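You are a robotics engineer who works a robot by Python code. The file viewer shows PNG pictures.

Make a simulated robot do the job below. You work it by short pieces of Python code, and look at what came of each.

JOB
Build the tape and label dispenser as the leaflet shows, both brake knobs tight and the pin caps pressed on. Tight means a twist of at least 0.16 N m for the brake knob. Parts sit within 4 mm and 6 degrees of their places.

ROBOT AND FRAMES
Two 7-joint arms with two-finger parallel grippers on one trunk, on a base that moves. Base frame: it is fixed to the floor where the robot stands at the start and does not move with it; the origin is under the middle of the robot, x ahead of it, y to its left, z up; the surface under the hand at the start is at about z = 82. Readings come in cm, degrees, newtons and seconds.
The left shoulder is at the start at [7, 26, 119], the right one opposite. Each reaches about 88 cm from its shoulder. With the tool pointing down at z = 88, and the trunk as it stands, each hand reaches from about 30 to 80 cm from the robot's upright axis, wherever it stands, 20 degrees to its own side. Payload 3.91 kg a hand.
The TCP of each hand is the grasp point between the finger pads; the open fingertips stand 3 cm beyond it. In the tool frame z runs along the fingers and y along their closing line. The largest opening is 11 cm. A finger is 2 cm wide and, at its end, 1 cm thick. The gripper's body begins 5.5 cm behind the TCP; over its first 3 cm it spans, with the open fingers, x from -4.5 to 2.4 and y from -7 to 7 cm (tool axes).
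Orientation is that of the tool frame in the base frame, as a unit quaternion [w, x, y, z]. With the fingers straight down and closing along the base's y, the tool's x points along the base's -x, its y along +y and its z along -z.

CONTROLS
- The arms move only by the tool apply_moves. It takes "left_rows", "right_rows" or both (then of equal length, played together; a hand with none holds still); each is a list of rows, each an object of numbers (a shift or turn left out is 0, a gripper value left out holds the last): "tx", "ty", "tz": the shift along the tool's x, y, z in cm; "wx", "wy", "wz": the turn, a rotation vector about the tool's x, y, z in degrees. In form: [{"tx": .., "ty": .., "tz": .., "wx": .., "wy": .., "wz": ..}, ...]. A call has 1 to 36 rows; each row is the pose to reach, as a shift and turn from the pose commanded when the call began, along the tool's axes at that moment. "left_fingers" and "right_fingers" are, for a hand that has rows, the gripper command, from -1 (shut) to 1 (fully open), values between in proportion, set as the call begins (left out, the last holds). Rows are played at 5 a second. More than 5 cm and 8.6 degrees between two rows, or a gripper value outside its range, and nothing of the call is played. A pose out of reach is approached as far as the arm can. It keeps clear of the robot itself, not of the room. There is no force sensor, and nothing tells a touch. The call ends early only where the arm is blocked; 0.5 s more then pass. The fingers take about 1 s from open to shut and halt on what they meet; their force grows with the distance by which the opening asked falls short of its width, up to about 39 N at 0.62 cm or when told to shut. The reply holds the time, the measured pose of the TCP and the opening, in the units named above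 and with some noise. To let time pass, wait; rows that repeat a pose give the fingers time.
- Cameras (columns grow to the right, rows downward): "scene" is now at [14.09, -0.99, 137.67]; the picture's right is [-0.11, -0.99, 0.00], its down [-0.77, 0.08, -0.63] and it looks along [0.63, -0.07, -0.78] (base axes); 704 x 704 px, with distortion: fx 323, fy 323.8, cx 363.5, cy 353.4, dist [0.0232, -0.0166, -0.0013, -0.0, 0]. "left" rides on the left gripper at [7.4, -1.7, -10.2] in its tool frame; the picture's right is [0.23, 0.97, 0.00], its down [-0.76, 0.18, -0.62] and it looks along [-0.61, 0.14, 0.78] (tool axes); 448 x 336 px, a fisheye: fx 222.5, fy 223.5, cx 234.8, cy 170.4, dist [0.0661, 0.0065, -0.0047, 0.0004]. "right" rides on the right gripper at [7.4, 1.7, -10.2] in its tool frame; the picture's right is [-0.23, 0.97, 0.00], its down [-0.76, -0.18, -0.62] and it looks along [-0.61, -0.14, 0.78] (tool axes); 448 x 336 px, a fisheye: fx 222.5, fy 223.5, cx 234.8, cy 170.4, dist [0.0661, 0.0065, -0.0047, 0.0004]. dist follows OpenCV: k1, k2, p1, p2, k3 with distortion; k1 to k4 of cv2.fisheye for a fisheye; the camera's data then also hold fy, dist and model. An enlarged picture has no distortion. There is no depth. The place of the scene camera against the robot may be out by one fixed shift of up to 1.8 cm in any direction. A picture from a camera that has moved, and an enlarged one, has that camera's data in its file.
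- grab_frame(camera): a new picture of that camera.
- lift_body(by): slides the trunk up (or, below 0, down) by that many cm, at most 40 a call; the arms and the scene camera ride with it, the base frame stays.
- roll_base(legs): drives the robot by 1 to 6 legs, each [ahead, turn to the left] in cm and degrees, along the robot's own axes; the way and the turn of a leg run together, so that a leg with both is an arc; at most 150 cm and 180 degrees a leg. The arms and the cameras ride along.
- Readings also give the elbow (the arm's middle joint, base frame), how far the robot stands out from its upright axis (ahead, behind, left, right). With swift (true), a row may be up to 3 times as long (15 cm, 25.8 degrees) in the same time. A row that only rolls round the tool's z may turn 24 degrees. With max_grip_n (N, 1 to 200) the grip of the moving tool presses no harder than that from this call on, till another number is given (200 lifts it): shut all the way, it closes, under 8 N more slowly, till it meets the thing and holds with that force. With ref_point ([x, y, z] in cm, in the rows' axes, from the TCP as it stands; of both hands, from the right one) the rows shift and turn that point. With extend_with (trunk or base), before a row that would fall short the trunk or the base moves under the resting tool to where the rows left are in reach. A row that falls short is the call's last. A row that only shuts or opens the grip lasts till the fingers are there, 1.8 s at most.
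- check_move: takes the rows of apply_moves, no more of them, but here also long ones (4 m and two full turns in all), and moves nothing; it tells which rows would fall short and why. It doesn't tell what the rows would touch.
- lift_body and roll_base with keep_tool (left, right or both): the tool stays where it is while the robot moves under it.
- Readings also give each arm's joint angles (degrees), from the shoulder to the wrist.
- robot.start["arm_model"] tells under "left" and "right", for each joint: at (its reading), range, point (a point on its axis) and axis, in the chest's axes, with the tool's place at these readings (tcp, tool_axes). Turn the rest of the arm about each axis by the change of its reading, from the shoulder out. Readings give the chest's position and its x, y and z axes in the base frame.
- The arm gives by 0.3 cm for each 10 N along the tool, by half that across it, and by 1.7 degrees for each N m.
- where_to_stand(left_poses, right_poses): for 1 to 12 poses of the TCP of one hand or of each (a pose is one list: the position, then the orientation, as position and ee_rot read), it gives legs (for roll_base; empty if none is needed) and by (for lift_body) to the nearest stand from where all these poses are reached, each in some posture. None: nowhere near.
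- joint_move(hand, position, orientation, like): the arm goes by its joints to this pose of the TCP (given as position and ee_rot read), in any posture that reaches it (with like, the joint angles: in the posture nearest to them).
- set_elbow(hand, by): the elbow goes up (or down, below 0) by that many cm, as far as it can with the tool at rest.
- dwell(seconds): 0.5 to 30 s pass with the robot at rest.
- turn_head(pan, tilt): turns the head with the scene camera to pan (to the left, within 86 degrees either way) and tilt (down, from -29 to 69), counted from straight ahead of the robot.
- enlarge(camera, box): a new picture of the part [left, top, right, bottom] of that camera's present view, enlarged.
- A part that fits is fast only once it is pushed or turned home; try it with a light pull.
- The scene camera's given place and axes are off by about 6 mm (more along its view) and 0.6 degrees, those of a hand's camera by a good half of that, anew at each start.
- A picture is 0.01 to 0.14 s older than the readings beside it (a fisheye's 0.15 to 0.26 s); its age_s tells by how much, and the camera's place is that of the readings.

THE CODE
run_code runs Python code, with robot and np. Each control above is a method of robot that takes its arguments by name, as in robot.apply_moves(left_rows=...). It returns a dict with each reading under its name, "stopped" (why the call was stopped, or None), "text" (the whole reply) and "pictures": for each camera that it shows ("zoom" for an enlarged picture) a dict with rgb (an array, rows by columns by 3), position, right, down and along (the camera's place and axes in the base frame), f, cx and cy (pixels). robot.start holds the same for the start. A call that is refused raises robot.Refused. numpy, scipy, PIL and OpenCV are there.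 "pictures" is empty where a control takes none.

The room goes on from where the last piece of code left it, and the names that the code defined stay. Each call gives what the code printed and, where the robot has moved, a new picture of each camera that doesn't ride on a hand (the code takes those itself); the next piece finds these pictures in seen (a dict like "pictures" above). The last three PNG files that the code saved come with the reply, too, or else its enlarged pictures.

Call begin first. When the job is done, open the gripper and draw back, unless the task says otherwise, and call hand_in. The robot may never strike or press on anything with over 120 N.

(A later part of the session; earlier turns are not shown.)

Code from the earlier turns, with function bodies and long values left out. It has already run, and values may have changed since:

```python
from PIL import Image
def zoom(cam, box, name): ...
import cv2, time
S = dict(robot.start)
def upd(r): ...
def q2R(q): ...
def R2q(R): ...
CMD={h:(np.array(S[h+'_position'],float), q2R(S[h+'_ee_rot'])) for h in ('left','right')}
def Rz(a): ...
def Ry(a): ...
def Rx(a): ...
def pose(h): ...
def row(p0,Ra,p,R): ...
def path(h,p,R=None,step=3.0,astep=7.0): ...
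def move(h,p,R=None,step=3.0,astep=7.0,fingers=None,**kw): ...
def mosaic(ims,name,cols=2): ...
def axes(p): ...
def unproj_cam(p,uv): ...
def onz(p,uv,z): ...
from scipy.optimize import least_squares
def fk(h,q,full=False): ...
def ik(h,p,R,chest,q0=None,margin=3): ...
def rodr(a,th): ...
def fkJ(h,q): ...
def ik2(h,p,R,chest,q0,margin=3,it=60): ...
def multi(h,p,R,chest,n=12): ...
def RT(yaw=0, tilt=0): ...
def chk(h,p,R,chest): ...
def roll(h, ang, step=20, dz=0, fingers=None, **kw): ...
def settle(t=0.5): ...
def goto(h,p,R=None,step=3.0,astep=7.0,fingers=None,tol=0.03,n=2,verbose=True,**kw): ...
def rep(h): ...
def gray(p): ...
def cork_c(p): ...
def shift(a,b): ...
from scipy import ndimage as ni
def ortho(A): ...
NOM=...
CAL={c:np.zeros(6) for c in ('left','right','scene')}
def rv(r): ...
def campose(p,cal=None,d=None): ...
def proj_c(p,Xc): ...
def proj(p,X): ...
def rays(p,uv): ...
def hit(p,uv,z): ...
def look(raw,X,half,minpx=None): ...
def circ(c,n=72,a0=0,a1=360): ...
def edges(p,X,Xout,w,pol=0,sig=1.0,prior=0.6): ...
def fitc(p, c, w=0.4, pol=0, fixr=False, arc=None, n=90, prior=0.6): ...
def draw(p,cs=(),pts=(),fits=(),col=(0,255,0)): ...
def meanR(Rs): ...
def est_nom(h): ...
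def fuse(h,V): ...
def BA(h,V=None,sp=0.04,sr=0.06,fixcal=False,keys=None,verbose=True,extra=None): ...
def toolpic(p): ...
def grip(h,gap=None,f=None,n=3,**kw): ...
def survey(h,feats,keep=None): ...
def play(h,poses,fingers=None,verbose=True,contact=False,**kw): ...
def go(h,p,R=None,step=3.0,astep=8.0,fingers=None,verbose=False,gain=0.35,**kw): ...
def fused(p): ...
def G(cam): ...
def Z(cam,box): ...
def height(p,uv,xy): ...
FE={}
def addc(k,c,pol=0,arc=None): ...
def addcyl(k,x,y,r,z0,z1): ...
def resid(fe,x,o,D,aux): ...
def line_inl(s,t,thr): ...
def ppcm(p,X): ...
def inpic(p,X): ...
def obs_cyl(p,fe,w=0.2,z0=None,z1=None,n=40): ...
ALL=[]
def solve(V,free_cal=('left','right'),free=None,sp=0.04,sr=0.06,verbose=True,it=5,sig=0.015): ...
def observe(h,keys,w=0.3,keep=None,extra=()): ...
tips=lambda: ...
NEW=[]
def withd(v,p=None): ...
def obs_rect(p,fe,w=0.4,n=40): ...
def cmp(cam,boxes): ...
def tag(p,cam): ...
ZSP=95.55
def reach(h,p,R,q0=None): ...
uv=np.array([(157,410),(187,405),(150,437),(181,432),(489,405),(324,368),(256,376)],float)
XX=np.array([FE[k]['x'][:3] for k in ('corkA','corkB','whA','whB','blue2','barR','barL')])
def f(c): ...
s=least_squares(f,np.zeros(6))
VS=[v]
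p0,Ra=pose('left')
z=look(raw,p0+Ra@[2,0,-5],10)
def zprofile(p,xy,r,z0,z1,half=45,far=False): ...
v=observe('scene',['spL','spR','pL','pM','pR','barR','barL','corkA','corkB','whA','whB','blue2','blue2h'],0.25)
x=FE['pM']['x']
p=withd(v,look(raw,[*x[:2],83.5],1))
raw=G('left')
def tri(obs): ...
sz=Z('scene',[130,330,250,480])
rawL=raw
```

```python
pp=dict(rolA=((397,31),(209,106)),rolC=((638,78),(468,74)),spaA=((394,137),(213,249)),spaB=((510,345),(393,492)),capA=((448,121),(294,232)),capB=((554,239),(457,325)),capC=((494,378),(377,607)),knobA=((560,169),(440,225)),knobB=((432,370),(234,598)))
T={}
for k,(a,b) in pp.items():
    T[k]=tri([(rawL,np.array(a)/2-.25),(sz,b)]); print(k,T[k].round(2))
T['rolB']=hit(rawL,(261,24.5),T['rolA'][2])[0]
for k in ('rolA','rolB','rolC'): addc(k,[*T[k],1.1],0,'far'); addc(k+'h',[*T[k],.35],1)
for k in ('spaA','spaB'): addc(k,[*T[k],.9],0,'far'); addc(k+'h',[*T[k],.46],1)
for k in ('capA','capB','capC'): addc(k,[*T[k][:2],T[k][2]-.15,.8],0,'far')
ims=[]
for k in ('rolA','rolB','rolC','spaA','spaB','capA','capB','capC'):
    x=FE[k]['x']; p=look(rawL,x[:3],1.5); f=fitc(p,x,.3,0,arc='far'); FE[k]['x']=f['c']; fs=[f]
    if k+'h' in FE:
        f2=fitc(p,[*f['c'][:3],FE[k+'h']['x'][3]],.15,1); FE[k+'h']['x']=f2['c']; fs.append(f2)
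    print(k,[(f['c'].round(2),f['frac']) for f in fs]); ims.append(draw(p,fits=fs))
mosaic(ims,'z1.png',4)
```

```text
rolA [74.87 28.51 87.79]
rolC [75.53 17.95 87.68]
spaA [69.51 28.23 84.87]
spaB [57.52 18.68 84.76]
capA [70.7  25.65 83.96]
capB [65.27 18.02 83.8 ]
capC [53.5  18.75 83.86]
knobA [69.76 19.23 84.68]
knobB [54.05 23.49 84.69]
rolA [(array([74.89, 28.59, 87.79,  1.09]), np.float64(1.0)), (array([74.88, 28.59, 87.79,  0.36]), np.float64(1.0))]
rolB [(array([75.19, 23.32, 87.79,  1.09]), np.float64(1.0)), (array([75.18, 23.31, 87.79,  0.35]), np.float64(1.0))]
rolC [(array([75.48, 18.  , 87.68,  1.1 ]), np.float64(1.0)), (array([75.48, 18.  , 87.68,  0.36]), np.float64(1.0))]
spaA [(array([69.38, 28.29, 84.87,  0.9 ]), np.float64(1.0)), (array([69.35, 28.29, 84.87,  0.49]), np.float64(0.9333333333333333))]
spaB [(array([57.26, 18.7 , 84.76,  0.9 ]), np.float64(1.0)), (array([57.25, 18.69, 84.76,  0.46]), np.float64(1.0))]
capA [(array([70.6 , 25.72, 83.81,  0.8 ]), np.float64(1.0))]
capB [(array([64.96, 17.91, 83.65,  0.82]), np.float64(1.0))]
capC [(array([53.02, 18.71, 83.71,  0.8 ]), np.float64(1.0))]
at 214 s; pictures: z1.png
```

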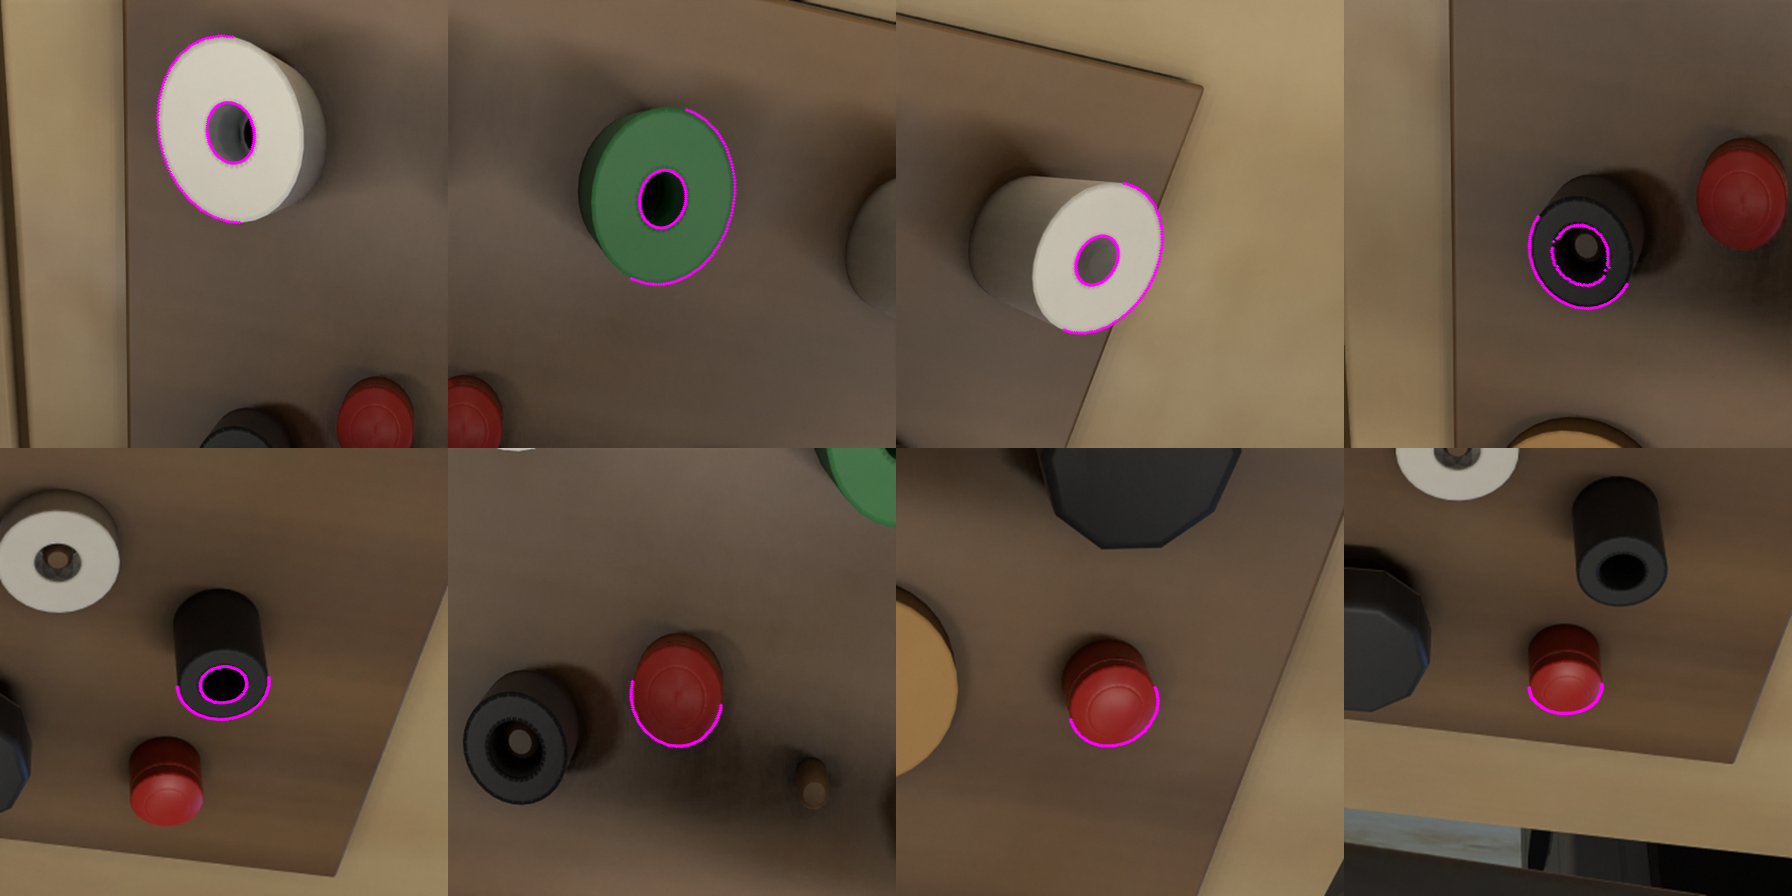

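```python
BK=['corkA','corkB','whA','whB','rolA','rolB','rolC','rolAh','rolBh','rolCh','spaA','spaB','spaBh','capA','capB','capC','barL','spL','pL']
for k in ('capA','capB','capC'):
    x=FE[k]['x']; o=campose(rawL)[0]; x[:3]=o+(x[:3]-o)*(84.1-o[2])/(x[2]-o[2])
for k in ('spaA','spaB','spaBh'):
    x=FE[k]['x']; o=campose(rawL)[0]; x[:3]=o+(x[:3]-o)*(85.0-o[2])/(x[2]-o[2])
NB=[]
kn=[(k,T[k],2.2) for k in ('knobA','knobB')]
for p,yaw,t in (([68,24,98],0,0),([66,24,97],-70,0),([66,23,97],-130,0),([60,22,96],-60,0),([60,22,96],0,0),([60,22,96],60,0),([68,23,97],100,0),([70,22,97],30,0)):
    r=go('left',p,RT(yaw,t))
    if r['stopped']: break
    v=observe('left',BK,0.35,extra=kn); NB.append(v); print(p,yaw,t,len(v['ob']))
go('left',[64,24,97],RT(-30))
solve(ALL+NEW+NB)
Image.fromarray(G('left')['rgb']).save('z1.png')
```

```text
[68, 24, 98] 0 0 18
[66, 24, 97] -70 0 14
[66, 23, 97] -130 0 16
[60, 22, 96] -60 0 15
[60, 22, 96] 0 0 10
[60, 22, 96] 60 0 15
[68, 23, 97] 100 0 17
[70, 22, 97] 30 0 16
left [ 0.124 -0.087 -0.033] [-0.02  0.05  0.28] +- [0.01  0.03  0.036] [0.02 0.02 0.02]
right [0.163 0.031 0.583] [-0.33 -0.03 -0.26] +- [0.013 0.031 0.038] [0.02 0.03 0.03]
barL [70.414 10.115 82.864  0.502] +- [0.009 0.009 0.046 0.001] n 17 rms 0.012 0.049
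barR [71.093 -4.267 82.892  0.511] +- [0.009 0.01  0.046 0.001] n 13 rms 0.009 0.023
blue2 [ 58.721 -35.182  82.482   5.396] +- [0.014 0.015 0.051 0.006] n 18 rms 0.006 0.013
blue2h [ 58.728 -35.179  83.892   0.455] +- [0.014 0.015 0.049 0.001] n 12 rms 0.006 0.019
capA [70.751 25.625 84.072  0.798] +- [0.012 0.011 0.048 0.004] n 7 rms 0.005 0.008
capB [65.253 17.957 84.068  0.798] +- [0.009 0.01  0.047 0.003] n 8 rms 0.004 0.012
capC [53.475 18.699 84.084  0.791] +- [0.013 0.01  0.048 0.004] n 7 rms 0.007 0.009
corkA [63.98  27.872 83.674  1.896] +- [0.011 0.012 0.046 0.001] n 24 rms 0.005 0.026
corkB [64.281 22.577 83.682  1.897] +- [0.01  0.01  0.046 0.001] n 24 rms 0.006 0.008
pL [51.537  2.845  0.297] +- [0.01  0.009 0.002] n 7 rms 0.006 0.013
pM [53.626 -7.037  0.295] +- [0.01  0.01  0.001] n 10 rms 0.004 0.008
pR [ 52.934 -17.107   0.293] +- [0.012 0.013 0.002] n 9 rms 0.007 0.03
plate [ 5.8829e+01 -6.6860e+00  8.3268e+01  6.9000e-02  9.0360e+00  1.4560e+01
  8.2100e+01] +- [0.009 0.011 0.047 0.    0.005 0.008 3.   ] n 18 rms 0.029 0.054
rolA [74.961 28.507 87.689  1.095] +- [0.013 0.013 0.047 0.003] n 6 rms 0.004 0.012
rolAh [74.964 28.506 87.693  0.355] +- [0.013 0.013 0.047 0.002] n 6 rms 0.003 0.004
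rolB [75.27  23.211 87.699  1.096] +- [0.012 0.011 0.047 0.003] n 7 rms 0.003 0.005
rolBh [75.27  23.21  87.697  0.355] +- [0.012 0.011 0.047 0.002] n 7 rms 0.002 0.003
rolC [75.569 17.912 87.699  1.092] +- [0.012 0.011 0.047 0.004] n 5 rms 0.005 0.015
rolCh [75.572 17.915 87.698  0.354] +- [0.012 0.011 0.047 0.002] n 5 rms 0.004 0.005
spL [61.116  0.698  0.393] +- [0.008 0.009 0.001] n 19 rms 0.005 0.01
spR [ 62.111 -13.667   0.393] +- [0.009 0.012 0.001] n 15 rms 0.005 0.016
spaA [69.474 28.193 84.885  0.895] +- [0.012 0.012 0.048 0.003] n 7 rms 0.004 0.033
spaB [57.485 18.637 84.894  0.896] +- [0.01  0.01  0.047 0.003] n 8 rms 0.003 0.004
spaBh [57.478 18.634 84.9    0.465] +- [0.011 0.01  0.047 0.002] n 8 rms 0.007 0.052
whA [58.483 27.557 83.68   1.202] +- [0.011 0.012 0.046 0.001] n 24 rms 0.004 0.013
whB [58.787 22.261 83.685  1.202] +- [0.01  0.01  0.046 0.001] n 27 rms 0.004 0.01
view dev [0.033 0.04  0.035] [0.038 0.039 0.044]
at 236 s; pictures: scene, z1.png
```

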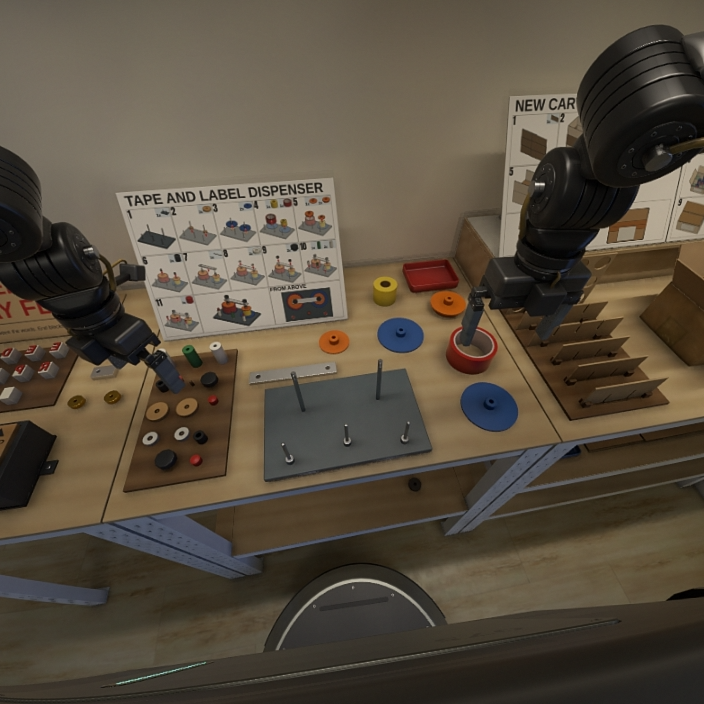

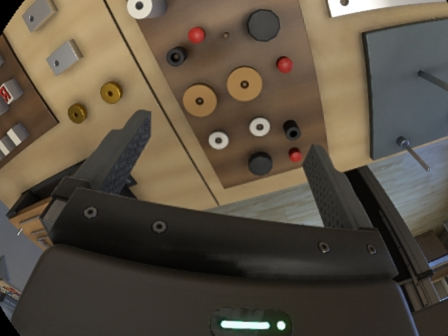

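```python
def locate(h,keys,w=0.3,keep=None,verbose=True):
    v=observe(h,keys,w,keep)
    if v['ob']: solve([v],free_cal=(),free=[],verbose=False,sp=0.045,it=4)
    else: v['d']=np.zeros(6); v['cov']=np.full(6,.045); v['stats']={}
    t,Am=NOM[h]; o=v['o']+v['d'][:3]; A=rv(v['d'][3:])@v['A']; Rt=A@Am.T; v['P']=o-Rt@t; v['R']=Rt
    if verbose: print('  loc',v['P'].round(3),'d',v['d'][:3].round(2),'+-',v['cov'][:3].round(3),v['stats'])
    return v
def rel(h,d,**kw):
    return go(h,CMD[h][0]+np.array(d,float),gain=0,**kw)
RL=RT(-90,30)
x=FE['corkB']['x']
tgt=np.array([x[0],x[1]+0.25+0.634,86.09])
go('left',tgt+[0,0,6],RL,fingers=4.9/5.5-1,verbose=True)
raw=G('left'); p=toolpic(look(toolpic(raw),[0,0,2.5],3.2)); gg=S['left_finger_gap']/2+.06
im=draw(p,pts=[[sx,sy*gg,sz_] for sx in(-1,0,1) for sy in (-1,1) for sz_ in (3,2)])
Image.fromarray(cv2.resize(im,None,fx=2,fy=2)).save('z1.png'); pfin=p
sraw=G('scene'); p0,Ra=pose('left'); z=look(sraw,p0+Ra@[0,0,2],4)
Image.fromarray(draw(z,pts=[p0+Ra@[sx,sy*gg,sz_] for sx in(-1,1) for sy in (-1,1) for sz_ in (3,2)])).save('z2.png')
```

```text
left at [64.31 23.54 92.15] err [0.03 0.08 0.06] rot [ 0.2  0.  -0.2] gap 4.92 j [ 106   54 -123  108  -44   21 -123] t 238.7
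at 239 s; pictures: scene, z1.png, z2.png
```

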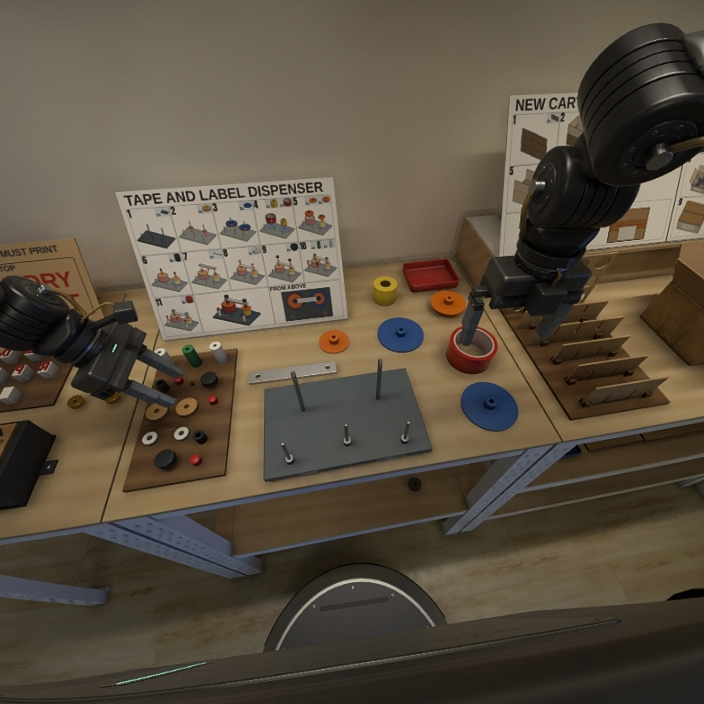

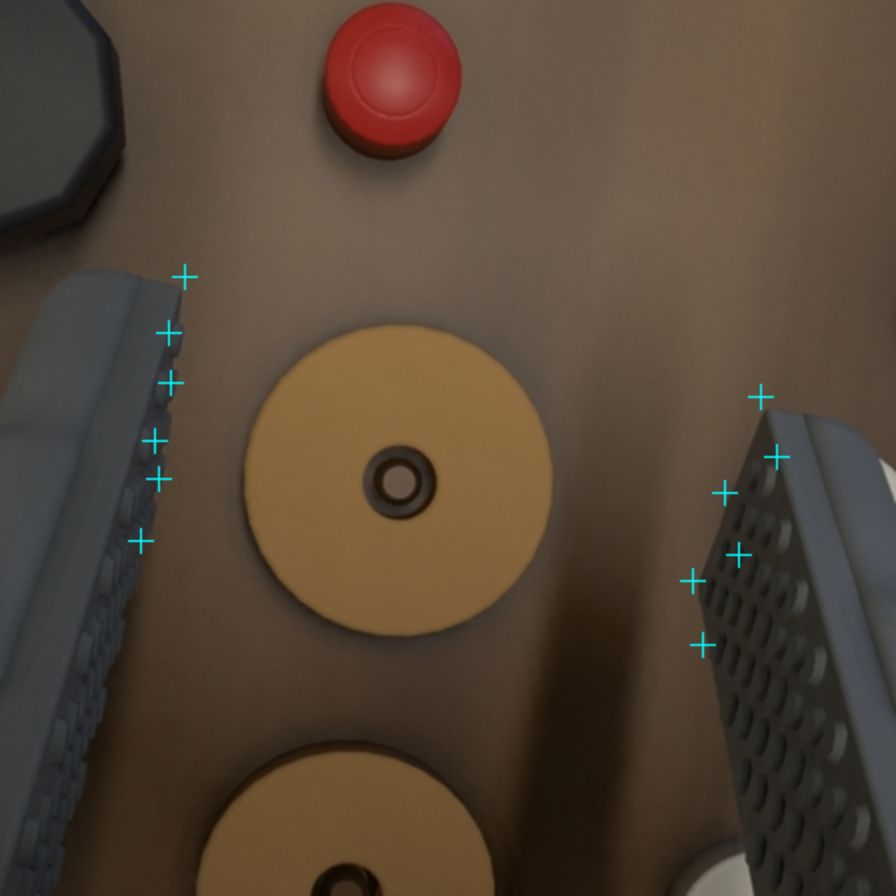

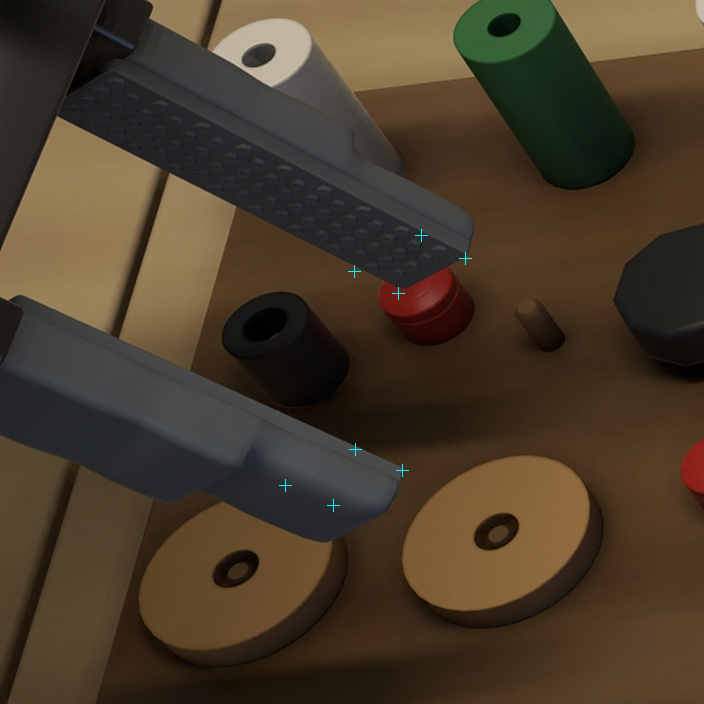

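```python
def servo(h,target,keys,tol=0.04,n=4,w=0.3,axes_=(1,1,1),R=None,verbose=True):
    for i in range(n+1):
        v=locate(h,keys,w,verbose=False); e=(np.array(target)-v['P'])*axes_
        if verbose: print('  servo e',e.round(3),'+-',v['cov'][:3].round(3),list(v['ob']))
        if np.abs(e).max()<tol or i==n: break
        if np.abs(e).max()>0.6: print('servo: error too large'); break
        rel(h,e)
    return v
go('left',tgt+[0,0,1.2],RL,step=1.5)
v=servo('left',tgt+[0,0,1.2],['corkB','capB','corkA','capA','spaB'],tol=0.06)
rel('left',tgt-v['P'],step=0.5)
v=locate('left',['corkB','capB','corkA']); print((tgt-v['P']).round(2))
def both(h,X=None,hf=3.5,name='z1.png',cs=(),pts=()):
    p0,Ra=pose(h); X=p0+Ra@[0,0,2.6] if X is None else X
    a=look(G(h),X,hf); b=look(G('scene'),X,hf)
    mosaic([cv2.resize(draw(a,cs,pts),(704,704),interpolation=cv2.INTER_CUBIC),draw(b,cs,pts)],name); return a,b
a,b=both('left')
```

```text
servo e [0.01  0.053 0.054] +- [0.015 0.016 0.007] ['corkB', 'capB', 'capA', 'spaB']
  loc [64.284 23.426 86.089] d [ 0.1  -0.06 -0.06] +- [0.015 0.016 0.017] {'corkB': 0.007, 'capB': 0.004}
[-0.    0.03  0.  ]
at 242 s; pictures: scene, z1.png
```

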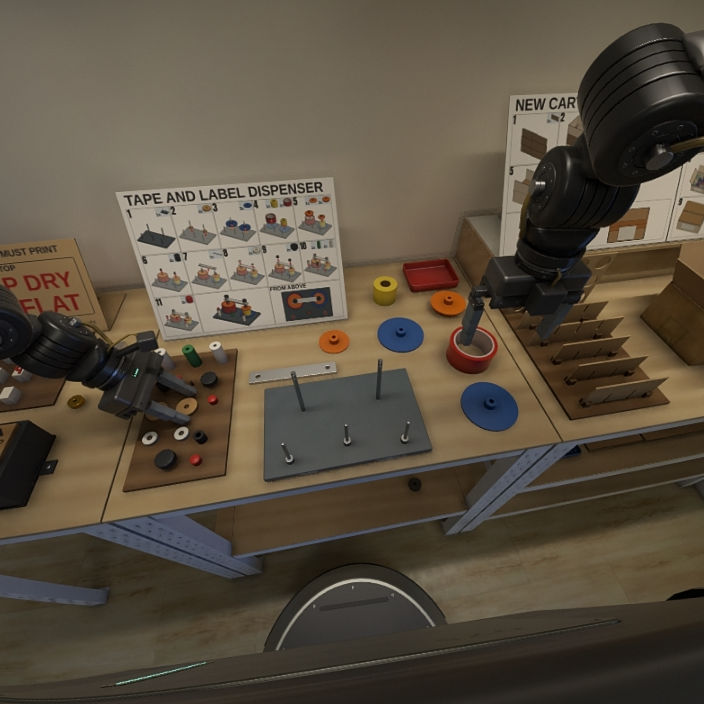

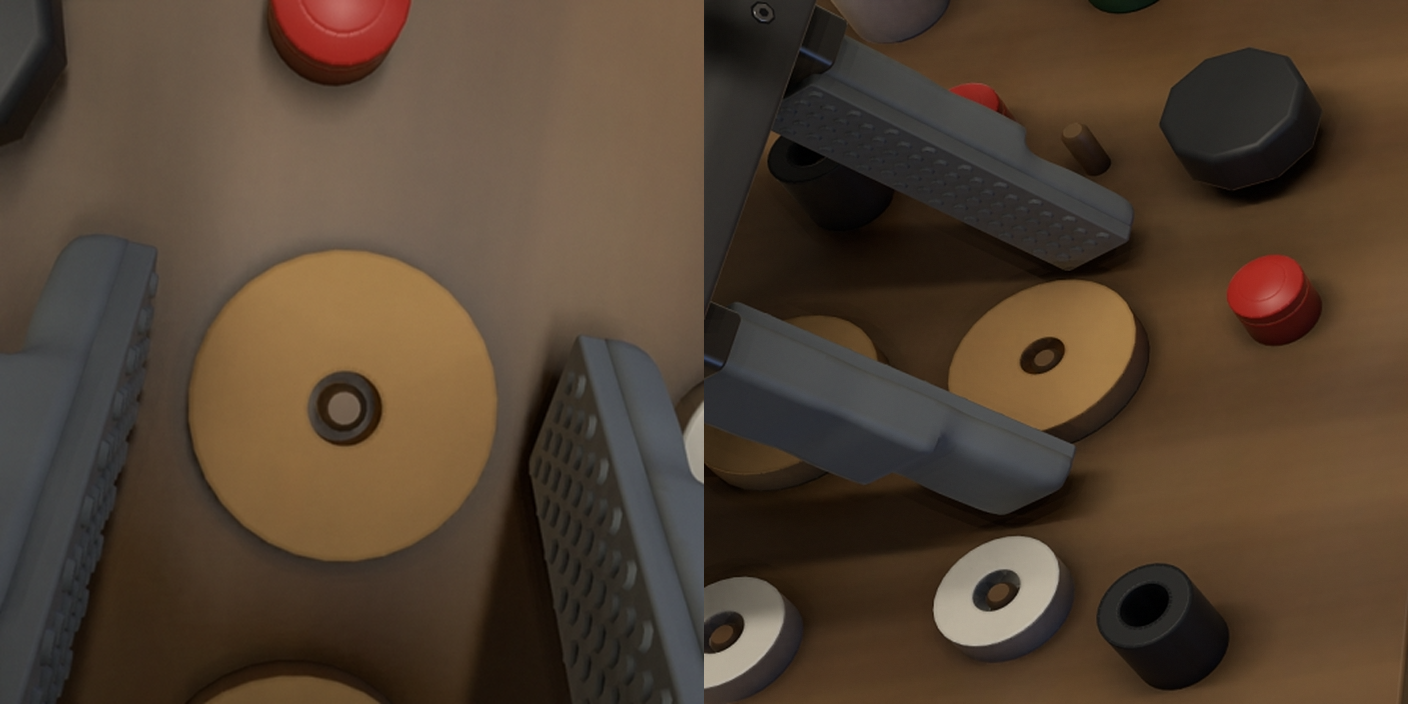

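```python
def tiltfit(p,c,w=0.3,pol=0,arc=None,n=120):
    # free 3D circle of known radius from one picture -> centre, tilt (deg about x,y)
    c=np.array(c,float); f=fitc(p,c,w,pol,arc=arc); x=np.r_[f['c'][:3],0,0]; o,A=campose(p); x[:3]=o+(x[:3]-o)*c[3]/f['c'][3]
    a0,a1=(0,360) if arc is None or isinstance(arc,str) else arc
    if isinstance(arc,str):
        az=np.degrees(np.arctan2(c[1]-o[1],c[0]-o[0]))+(0 if arc=='far' else 180); a0,a1=az-95,az+95
    k=ppcm(p,x[:3])
    for ww in (w*.6,w*.3,w*.15):
        Rm=rv([x[3],x[4],0]); U=circ([0,0,0,1],n,a0,a1)@Rm.T
        e,ok,b=edges(p,x[:3]+U*c[3],x[:3]+U*(c[3]+.05),max(ww*k,2),pol); e=e[ok]; D=rays(p,e)[1]
        def fr(x):
            nn=rv([x[3],x[4],0])[:,2]; Q=o+D*(((x[:3]-o)@nn)/(D@nn))[:,None]; return np.linalg.norm(Q-x[:3],axis=1)-c[3]
        s=least_squares(lambda x: np.r_[fr(x),x[3:]*0.02],x,loss='cauchy',f_scale=0.6/k); x=s.x
    inl=np.abs(fr(x))<1.2/k
    return dict(c=np.r_[x[:3],c[3]],tilt=np.degrees(x[3:]),e=e[inl],frac=inl.sum()/n)
print(grip('left',f=-1,max_grip_n=12))
v=locate('left',['capB']); Pg,Rg=v['P'],v['R']
rel('left',[0,0,2.5],step=0.5,verbose=True)
hold=Rg.T@(FE['corkB']['x'][:3]-Pg); print(hold)
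p0,Ra=pose('left'); X=p0+Ra@hold
a,b=both('left',X,3)
f=tiltfit(b,[*X,1.897],0.3); print(f['c'],f['tilt'],f['frac'])
f2=fitc(toolpic(a) if False else a,[*X,1.897],0.3); print(f2['c'],f2['frac'],X)
mosaic([cv2.resize(draw(a,fits=[f2]),(704,704)),draw(b,fits=[f])],'z1.png')
```

```text
3.73
  loc [64.333 23.477 86.176] d [ 0.07  0.02 -0.01] +- [0.016 0.021 0.041] {'capB': 0.003}
left at [64.26 23.57 88.55] err [-0.    0.03 -0.06] rot [ 0.2  0.  -0. ] gap 3.73 j [ 101   53 -122  106  -42   18 -126] t 246.1
[-0.45864296  0.04508436  2.61246206]
[63.88614045 22.26710332 86.87759654  1.897     ] [-0.19391566  0.24838699] 0.8083333333333333
[64.27961553 22.70604814 86.05421176  1.92104862] 0.9333333333333333 [64.21085758 22.67224162 86.05421176]
at 246 s; pictures: scene, z1.png
```

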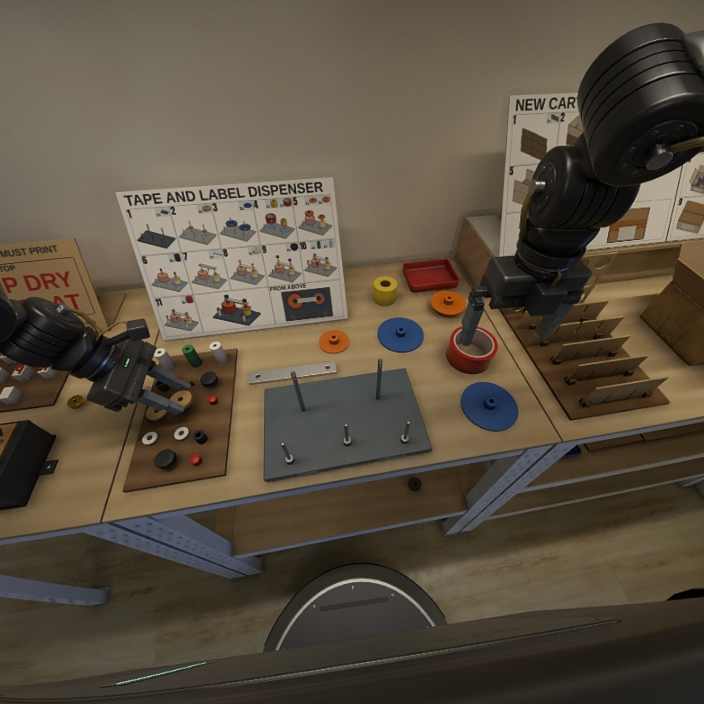

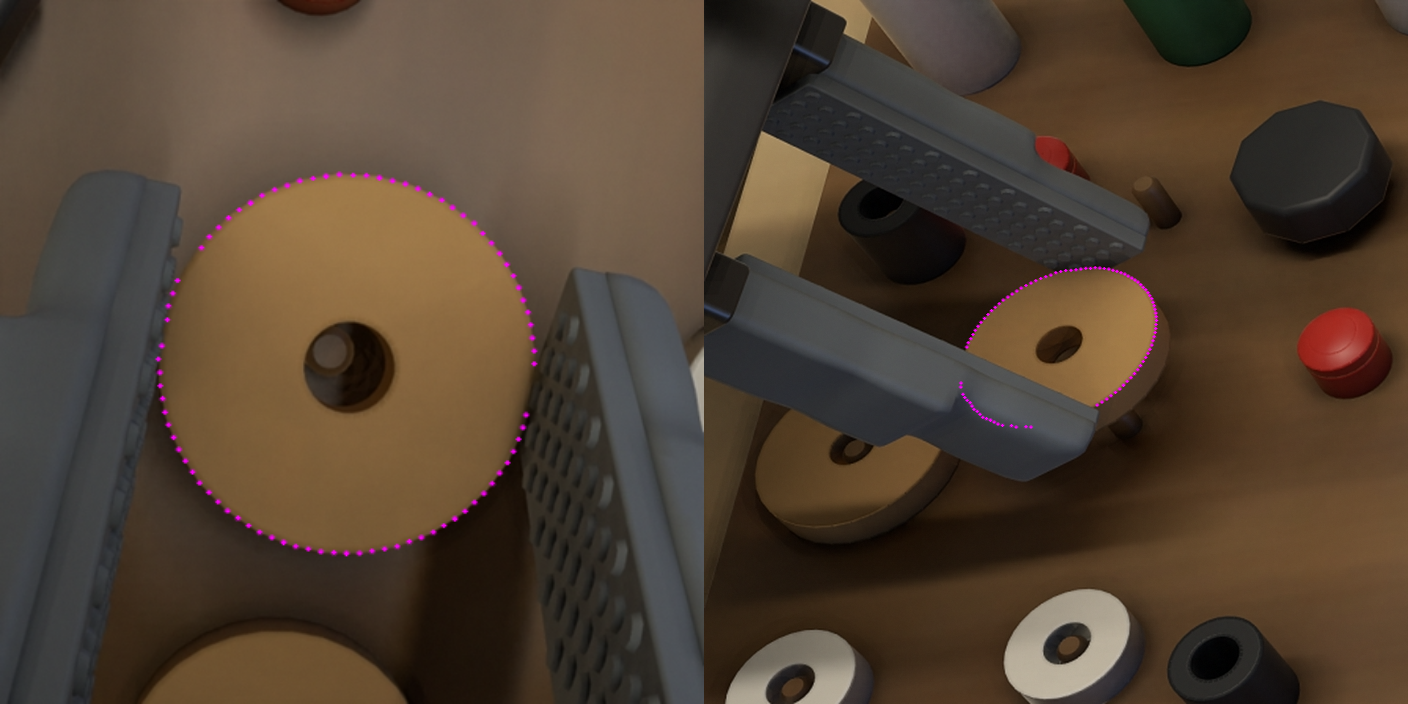

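```python
def held(h,hold,r,v=None,pol=0,w=0.25,arc=None):
    # world centre of the held part's top circle, using the located pose v
    if v is None: P_,R_=pose(h); raw=G(h); X=P_+R_@hold; p=look(raw,X,r+.5)
    else: X=v['P']+v['R']@hold; p=withd(v,look(withd(v),X,r+.5))
    f=fitc(p,[*X,r],w,pol,arc=arc); return f,p
hold=np.array([-0.42,0.0,2.55])
def tcp_for(X,R,hold): return np.array(X,float)-R@hold
sp=FE['spL']['x']
go('left',[64.2,23.5,101],RL)
go('left',tcp_for([sp[0],sp[1],ZSP+0.8+1.0],RL,hold),RL,verbose=True)
v=locate('left',['plate','spR','pL','pM','pR','barL','barR'])
f,p=held('left',hold,1.897,v); print(f['c'].round(3),f['frac'],'err',(sp[:2]-f['c'][:2]).round(3))
a,b=both('left',f['c'][:3],2.5)
```

```text
left at [61.21  1.6  99.71] err [ 0.09 -0.01 -0.06] rot [-0.1 -0.1  0.1] gap 0.0 j [ 108   30 -109  119  -43    8  -87] t 251.6
  loc [61.159  1.494 99.791] d [-0.04 -0.02  0.05] +- [0.016 0.02  0.012] {'plate': 0.021, 'spR': 0.005, 'pL': 0.006, 'pM': 0.009, 'pR': 0.008, 'barR': 0.006}
Traceback (most recent call last):
  File "code39", line 13, in <module>
    f,p=held('left',hold,1.897,v); print(f['c'].round(3),f['frac'],'err',(sp[:2]-f['c'][:2]).round(3))
                                         ~^^^^^
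TypeError: 'NoneType' object is not subscriptable
at 252 s; pictures: scene, 931_zoom.png, 932_zoom.png, 933_zoom.png
```

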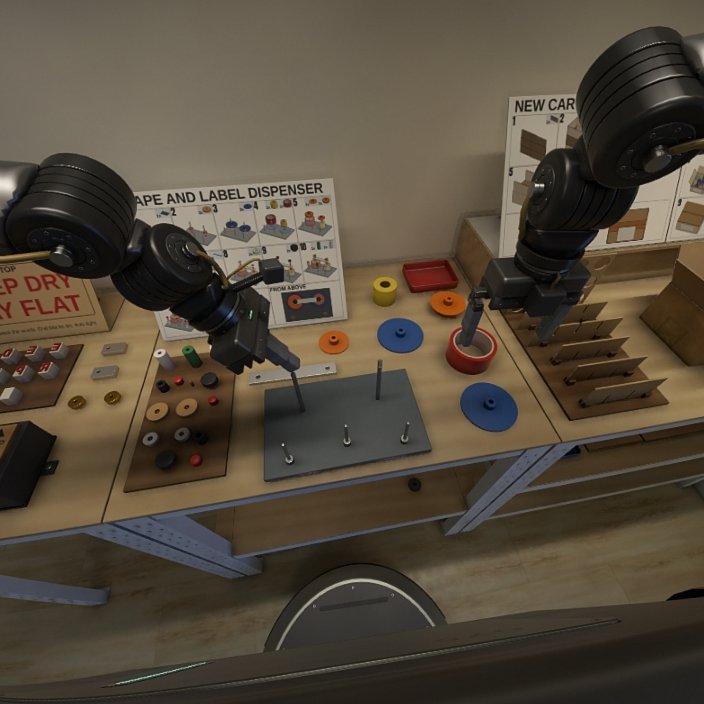

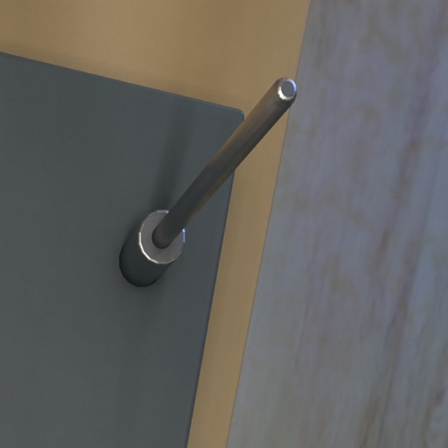

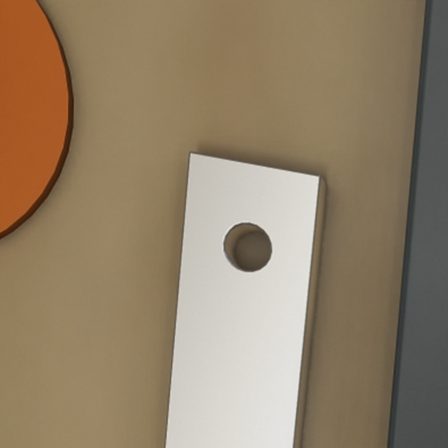

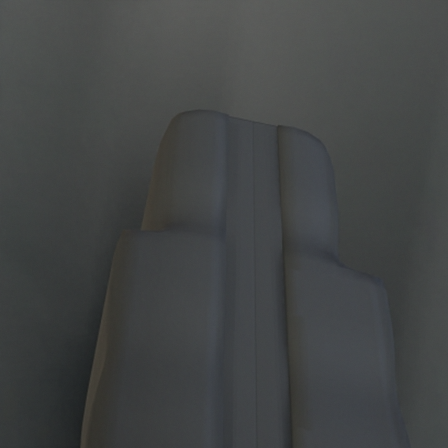

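```python
sraw=G('scene'); b=look(sraw,FE['corkB']['x'][:3],6)
f=tiltfit(b,FE['corkB']['x'],0.5); print(f['c'],f['tilt'],f['frac']); f=fitc(b,FE['corkB']['x'],0.5); print(f['c'], fitc(b,FE['corkA']['x'],0.5)['c'])
Image.fromarray(draw(b,cs=[FE['corkB']['x']])).save('z1.png')
```

```text
[64.28169332 22.60815516 83.67862997  1.89663711] [ 0.29576947 -0.05108431] 1.0
[64.28030444 22.60655183 83.68168289  1.89972451] [63.98561407 27.89580295 83.67408499  1.89894666]
at 252 s; pictures: z1.png
```

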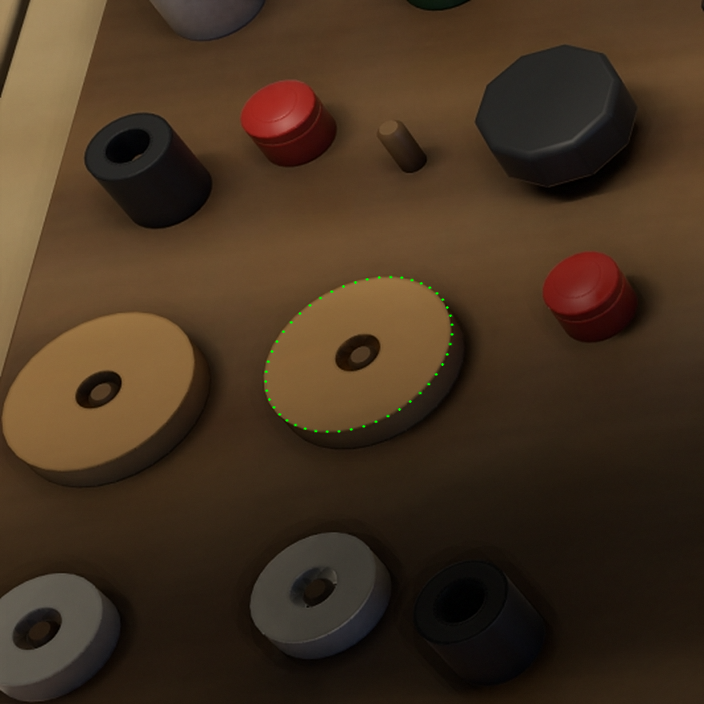

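```python
TIP=2.92
def g2f(g): return g/5.5-1
def pick(h,key,ztip,gap,R,keys,force=15,hover=5,off=(0,0,0),close=True):
    x=FE[key]['x']; tgt=np.array([x[0],x[1],ztip+TIP])+off
    go(h,tgt+[0,0,hover],R,fingers=g2f(gap))
    if abs(S[h+'_finger_gap']-gap)>0.15: grip(h,gap)
    h1=max(1.0,x[2]-ztip+0.4)
    go(h,tgt+[0,0,h1],R,step=1.5)
    v=servo(h,tgt+[0,0,h1],[key]+keys,tol=0.08)
    rel(h,tgt-v['P'],step=0.6)
    v=servo(h,tgt,[key]+keys,tol=0.06,n=2)
    if not close: return v
    print('gap',grip(h,f=-1,max_grip_n=force))
    return v
RV=RT(-90,0)
go('left',[64.2,22.6,101],RV,fingers=g2f(4.9))
v=pick('left','corkB',82.89+0.07,4.9,RV,['capB','spaB','whB','capA','spaA'],force=15)
hold=v['R'].T@(FE['corkB']['x'][:3]-v['P']); print(hold)
rel('left',[0,0,1.5],step=0.5,verbose=True)
f,p=held('left',hold,1.897); print(f['c'])
settle(4); rel('left',[0,0,1]); rel('left',[0,0,-1]); print(S['left_finger_gap'])
f,p2=held('left',hold,1.897); print(f['c'], shift(gray(p),gray(p2)),p['cx'],p2['cx'],p['cy'],p2['cy'])
a,b=both('left',None,3)
```

```text
servo e [-0.018  0.074  0.03 ] +- [0.013 0.012 0.01 ] ['corkB', 'capB', 'spaB', 'whB', 'capA']
  servo e [ 0.018 -0.026 -0.056] +- [0.012 0.011 0.009] ['corkB', 'capB', 'spaB', 'whB', 'capA']
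gap 3.47
[ 0.02171175 -0.0154842   2.25461639]
left at [64.19 22.56 87.56] err [-0.05 -0.09  0.16] rot [-0.1  0.1 -0. ] gap 3.47 j [ 105   35 -126  109  -60    3 -108] t 263.3
[64.19528262 22.54370952 85.30539693  1.90895809]
3.46
[64.27138111 22.57649144 85.19539688  1.85897587] [-0.47004715  0.39496124] 240.8 238.5 363.1 369.8
at 270 s; pictures: scene, z1.png
```

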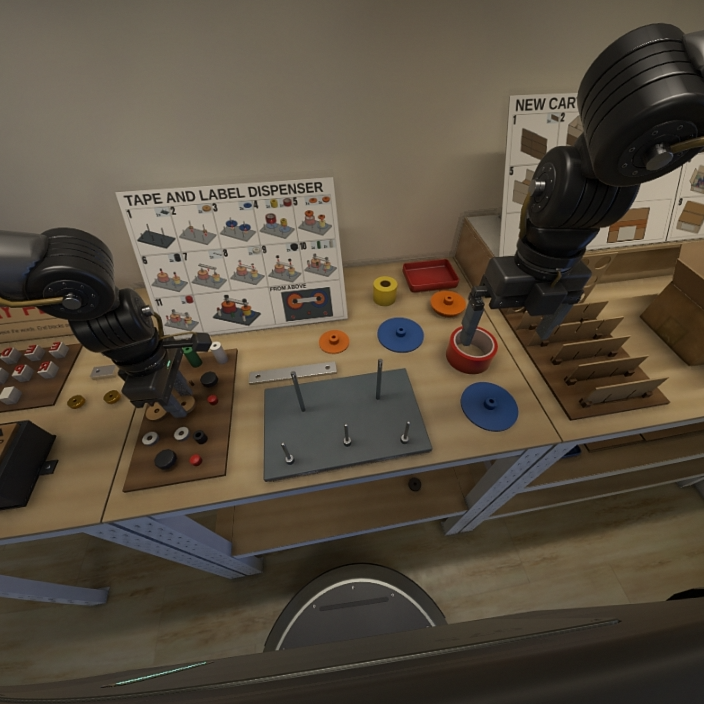

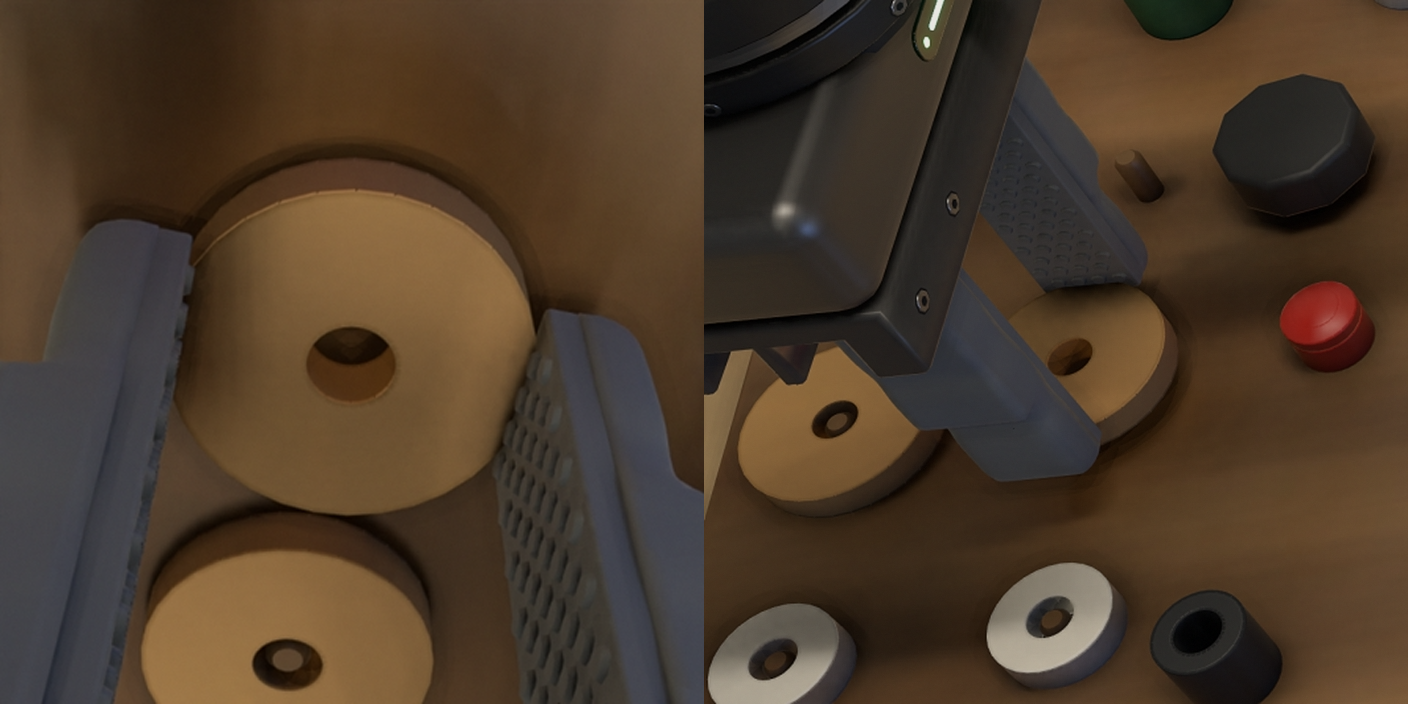

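```python
def atpose(p,P_,R_):
    q=dict(p); t,Am=NOM[p['cam']]; q['o']=P_+R_@t; q['A']=R_@Am; return q
def inhand(h,hold,R_,r,pol=0,w=0.2,arc=None,half=None,raw=None):
    raw=atpose(raw or INTRAW[h],np.zeros(3),R_); X=R_@hold
    p=atpose(look(raw,X,half or r+.6),np.zeros(3),R_); f=fitc(p,[*X,r],w,pol,arc=arc)
    if f is None: return None,None,p
    return R_.T@f['c'][:3],f,p
INTRAW={h:G(h) for h in ('left','right')}
ims=[]
for i in range(2):
    hd,f,p=inhand('left',hold,RV,1.897); hd2,f2,p2=inhand('left',hold,RV,.46,0,w=.12,half=1.2); print(hd.round(3),f['c'][3].round(3),f['frac'],hd2.round(3),f2['c'][3].round(3),f2['frac'],S['left_finger_gap'])
    ims+=[draw(p,fits=[f]),draw(p2,fits=[f2])]
    if i==0: rel('left',[0,0,2]); rel('left',[0,0,-2]); settle(3)
mosaic(ims,'z1.png',4)
```

```text
[ 0.242 -0.043  2.255] 1.852 0.8111111111111111 [ 0.071 -0.015  2.255] 0.332 0.5333333333333333 3.46
[ 0.243 -0.043  2.255] 1.852 0.8111111111111111 [ 0.073 -0.026  2.255] 0.333 0.5 3.46
at 275 s; pictures: scene, z1.png
```

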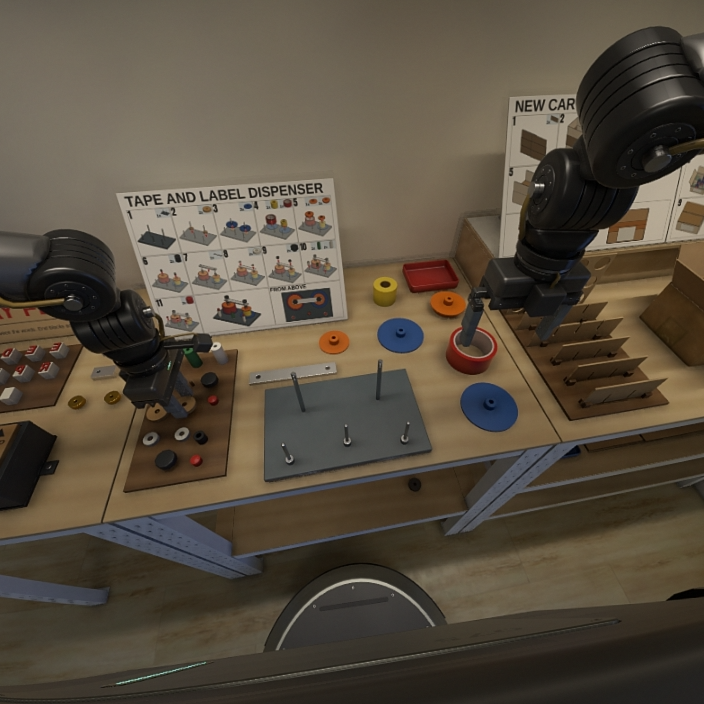

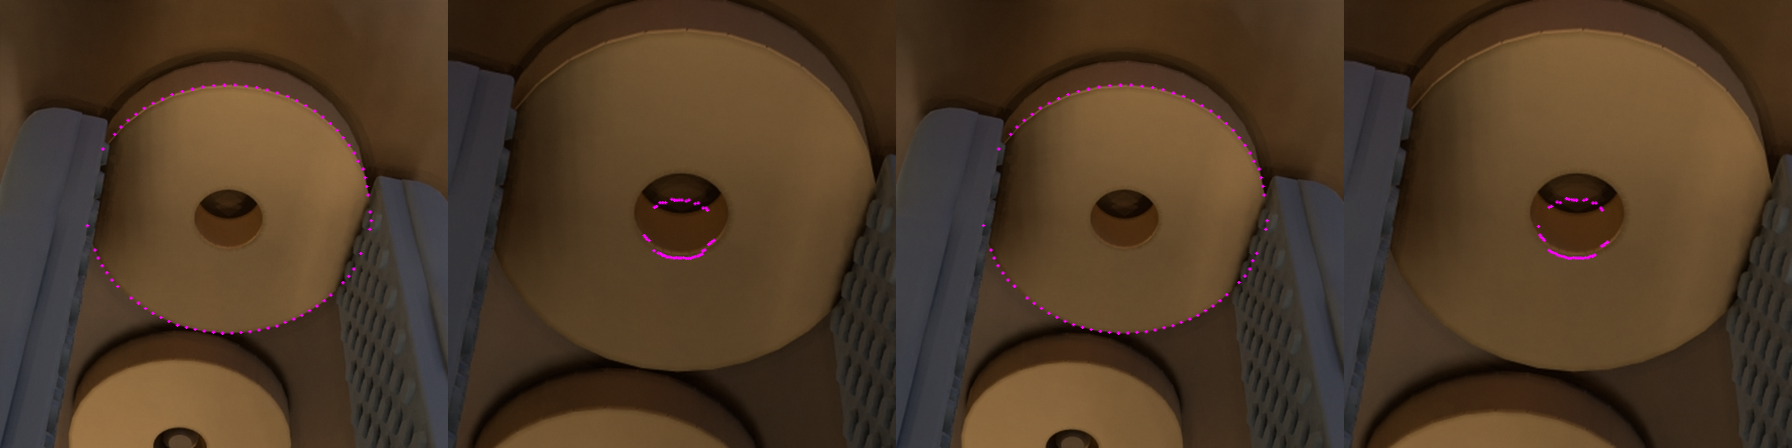

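```python
f=tiltfit(p,[*(RV@hd),1.897],0.2); print(RV.T@f['c'][:3],f['tilt'],f['frac'])
v=locate('left',['capB','spaB','whB','capA','spaA','corkA'])
X=v['P']+v['R']@RV.T@f['c'][:3]
vs=observe('scene',['spL','spR','pL','pM','pR','barR','barL','whA','whB','capB','spaB','capC'],0.25); solve([vs],free_cal=(),free=[],verbose=False); print(vs['d'])
b=withd(vs,look(withd(vs),X,2.5)); f2=tiltfit(b,[*X,1.897],0.25); print(f2['c'],f2['tilt'],f2['frac'],X)
mosaic([cv2.resize(draw(p,fits=[f]),(704,704)),draw(b,fits=[f2],cs=[[*X,1.897],[X[0],X[1],X[2]-.8,1.897]])],'z1.png')
import os; print(sorted(os.listdir('.'),key=lambda s:os.path.getmtime(s))[-45:])
```

```text
[0.01569511 0.00545603 2.64894952] [1.01517378 0.22711186] 0.825
  loc [64.245 22.596 87.43 ] d [-0.02 -0.04 -0.01] +- [0.013 0.011 0.009] {'capB': 0.005, 'spaB': 0.002, 'whB': 0.007, 'capA': 0.011, 'spaA': 0.016, 'corkA': 0.011}
[ 0.02810233 -0.00577931 -0.00930446 -0.00026839  0.0002528   0.00056644]
[64.39259673 22.70459257 84.48551129  1.897     ] [ 0.24874948 -0.01195454] 0.49166666666666664 [64.24083113 22.57480839 84.78090841]
['now.json', 'printed.txt', 'z3.png', 'z2.png', '.new', '.shown', '.mark', 'pics', '.link', 'z1.png']
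at 275 s; pictures: z1.png
```

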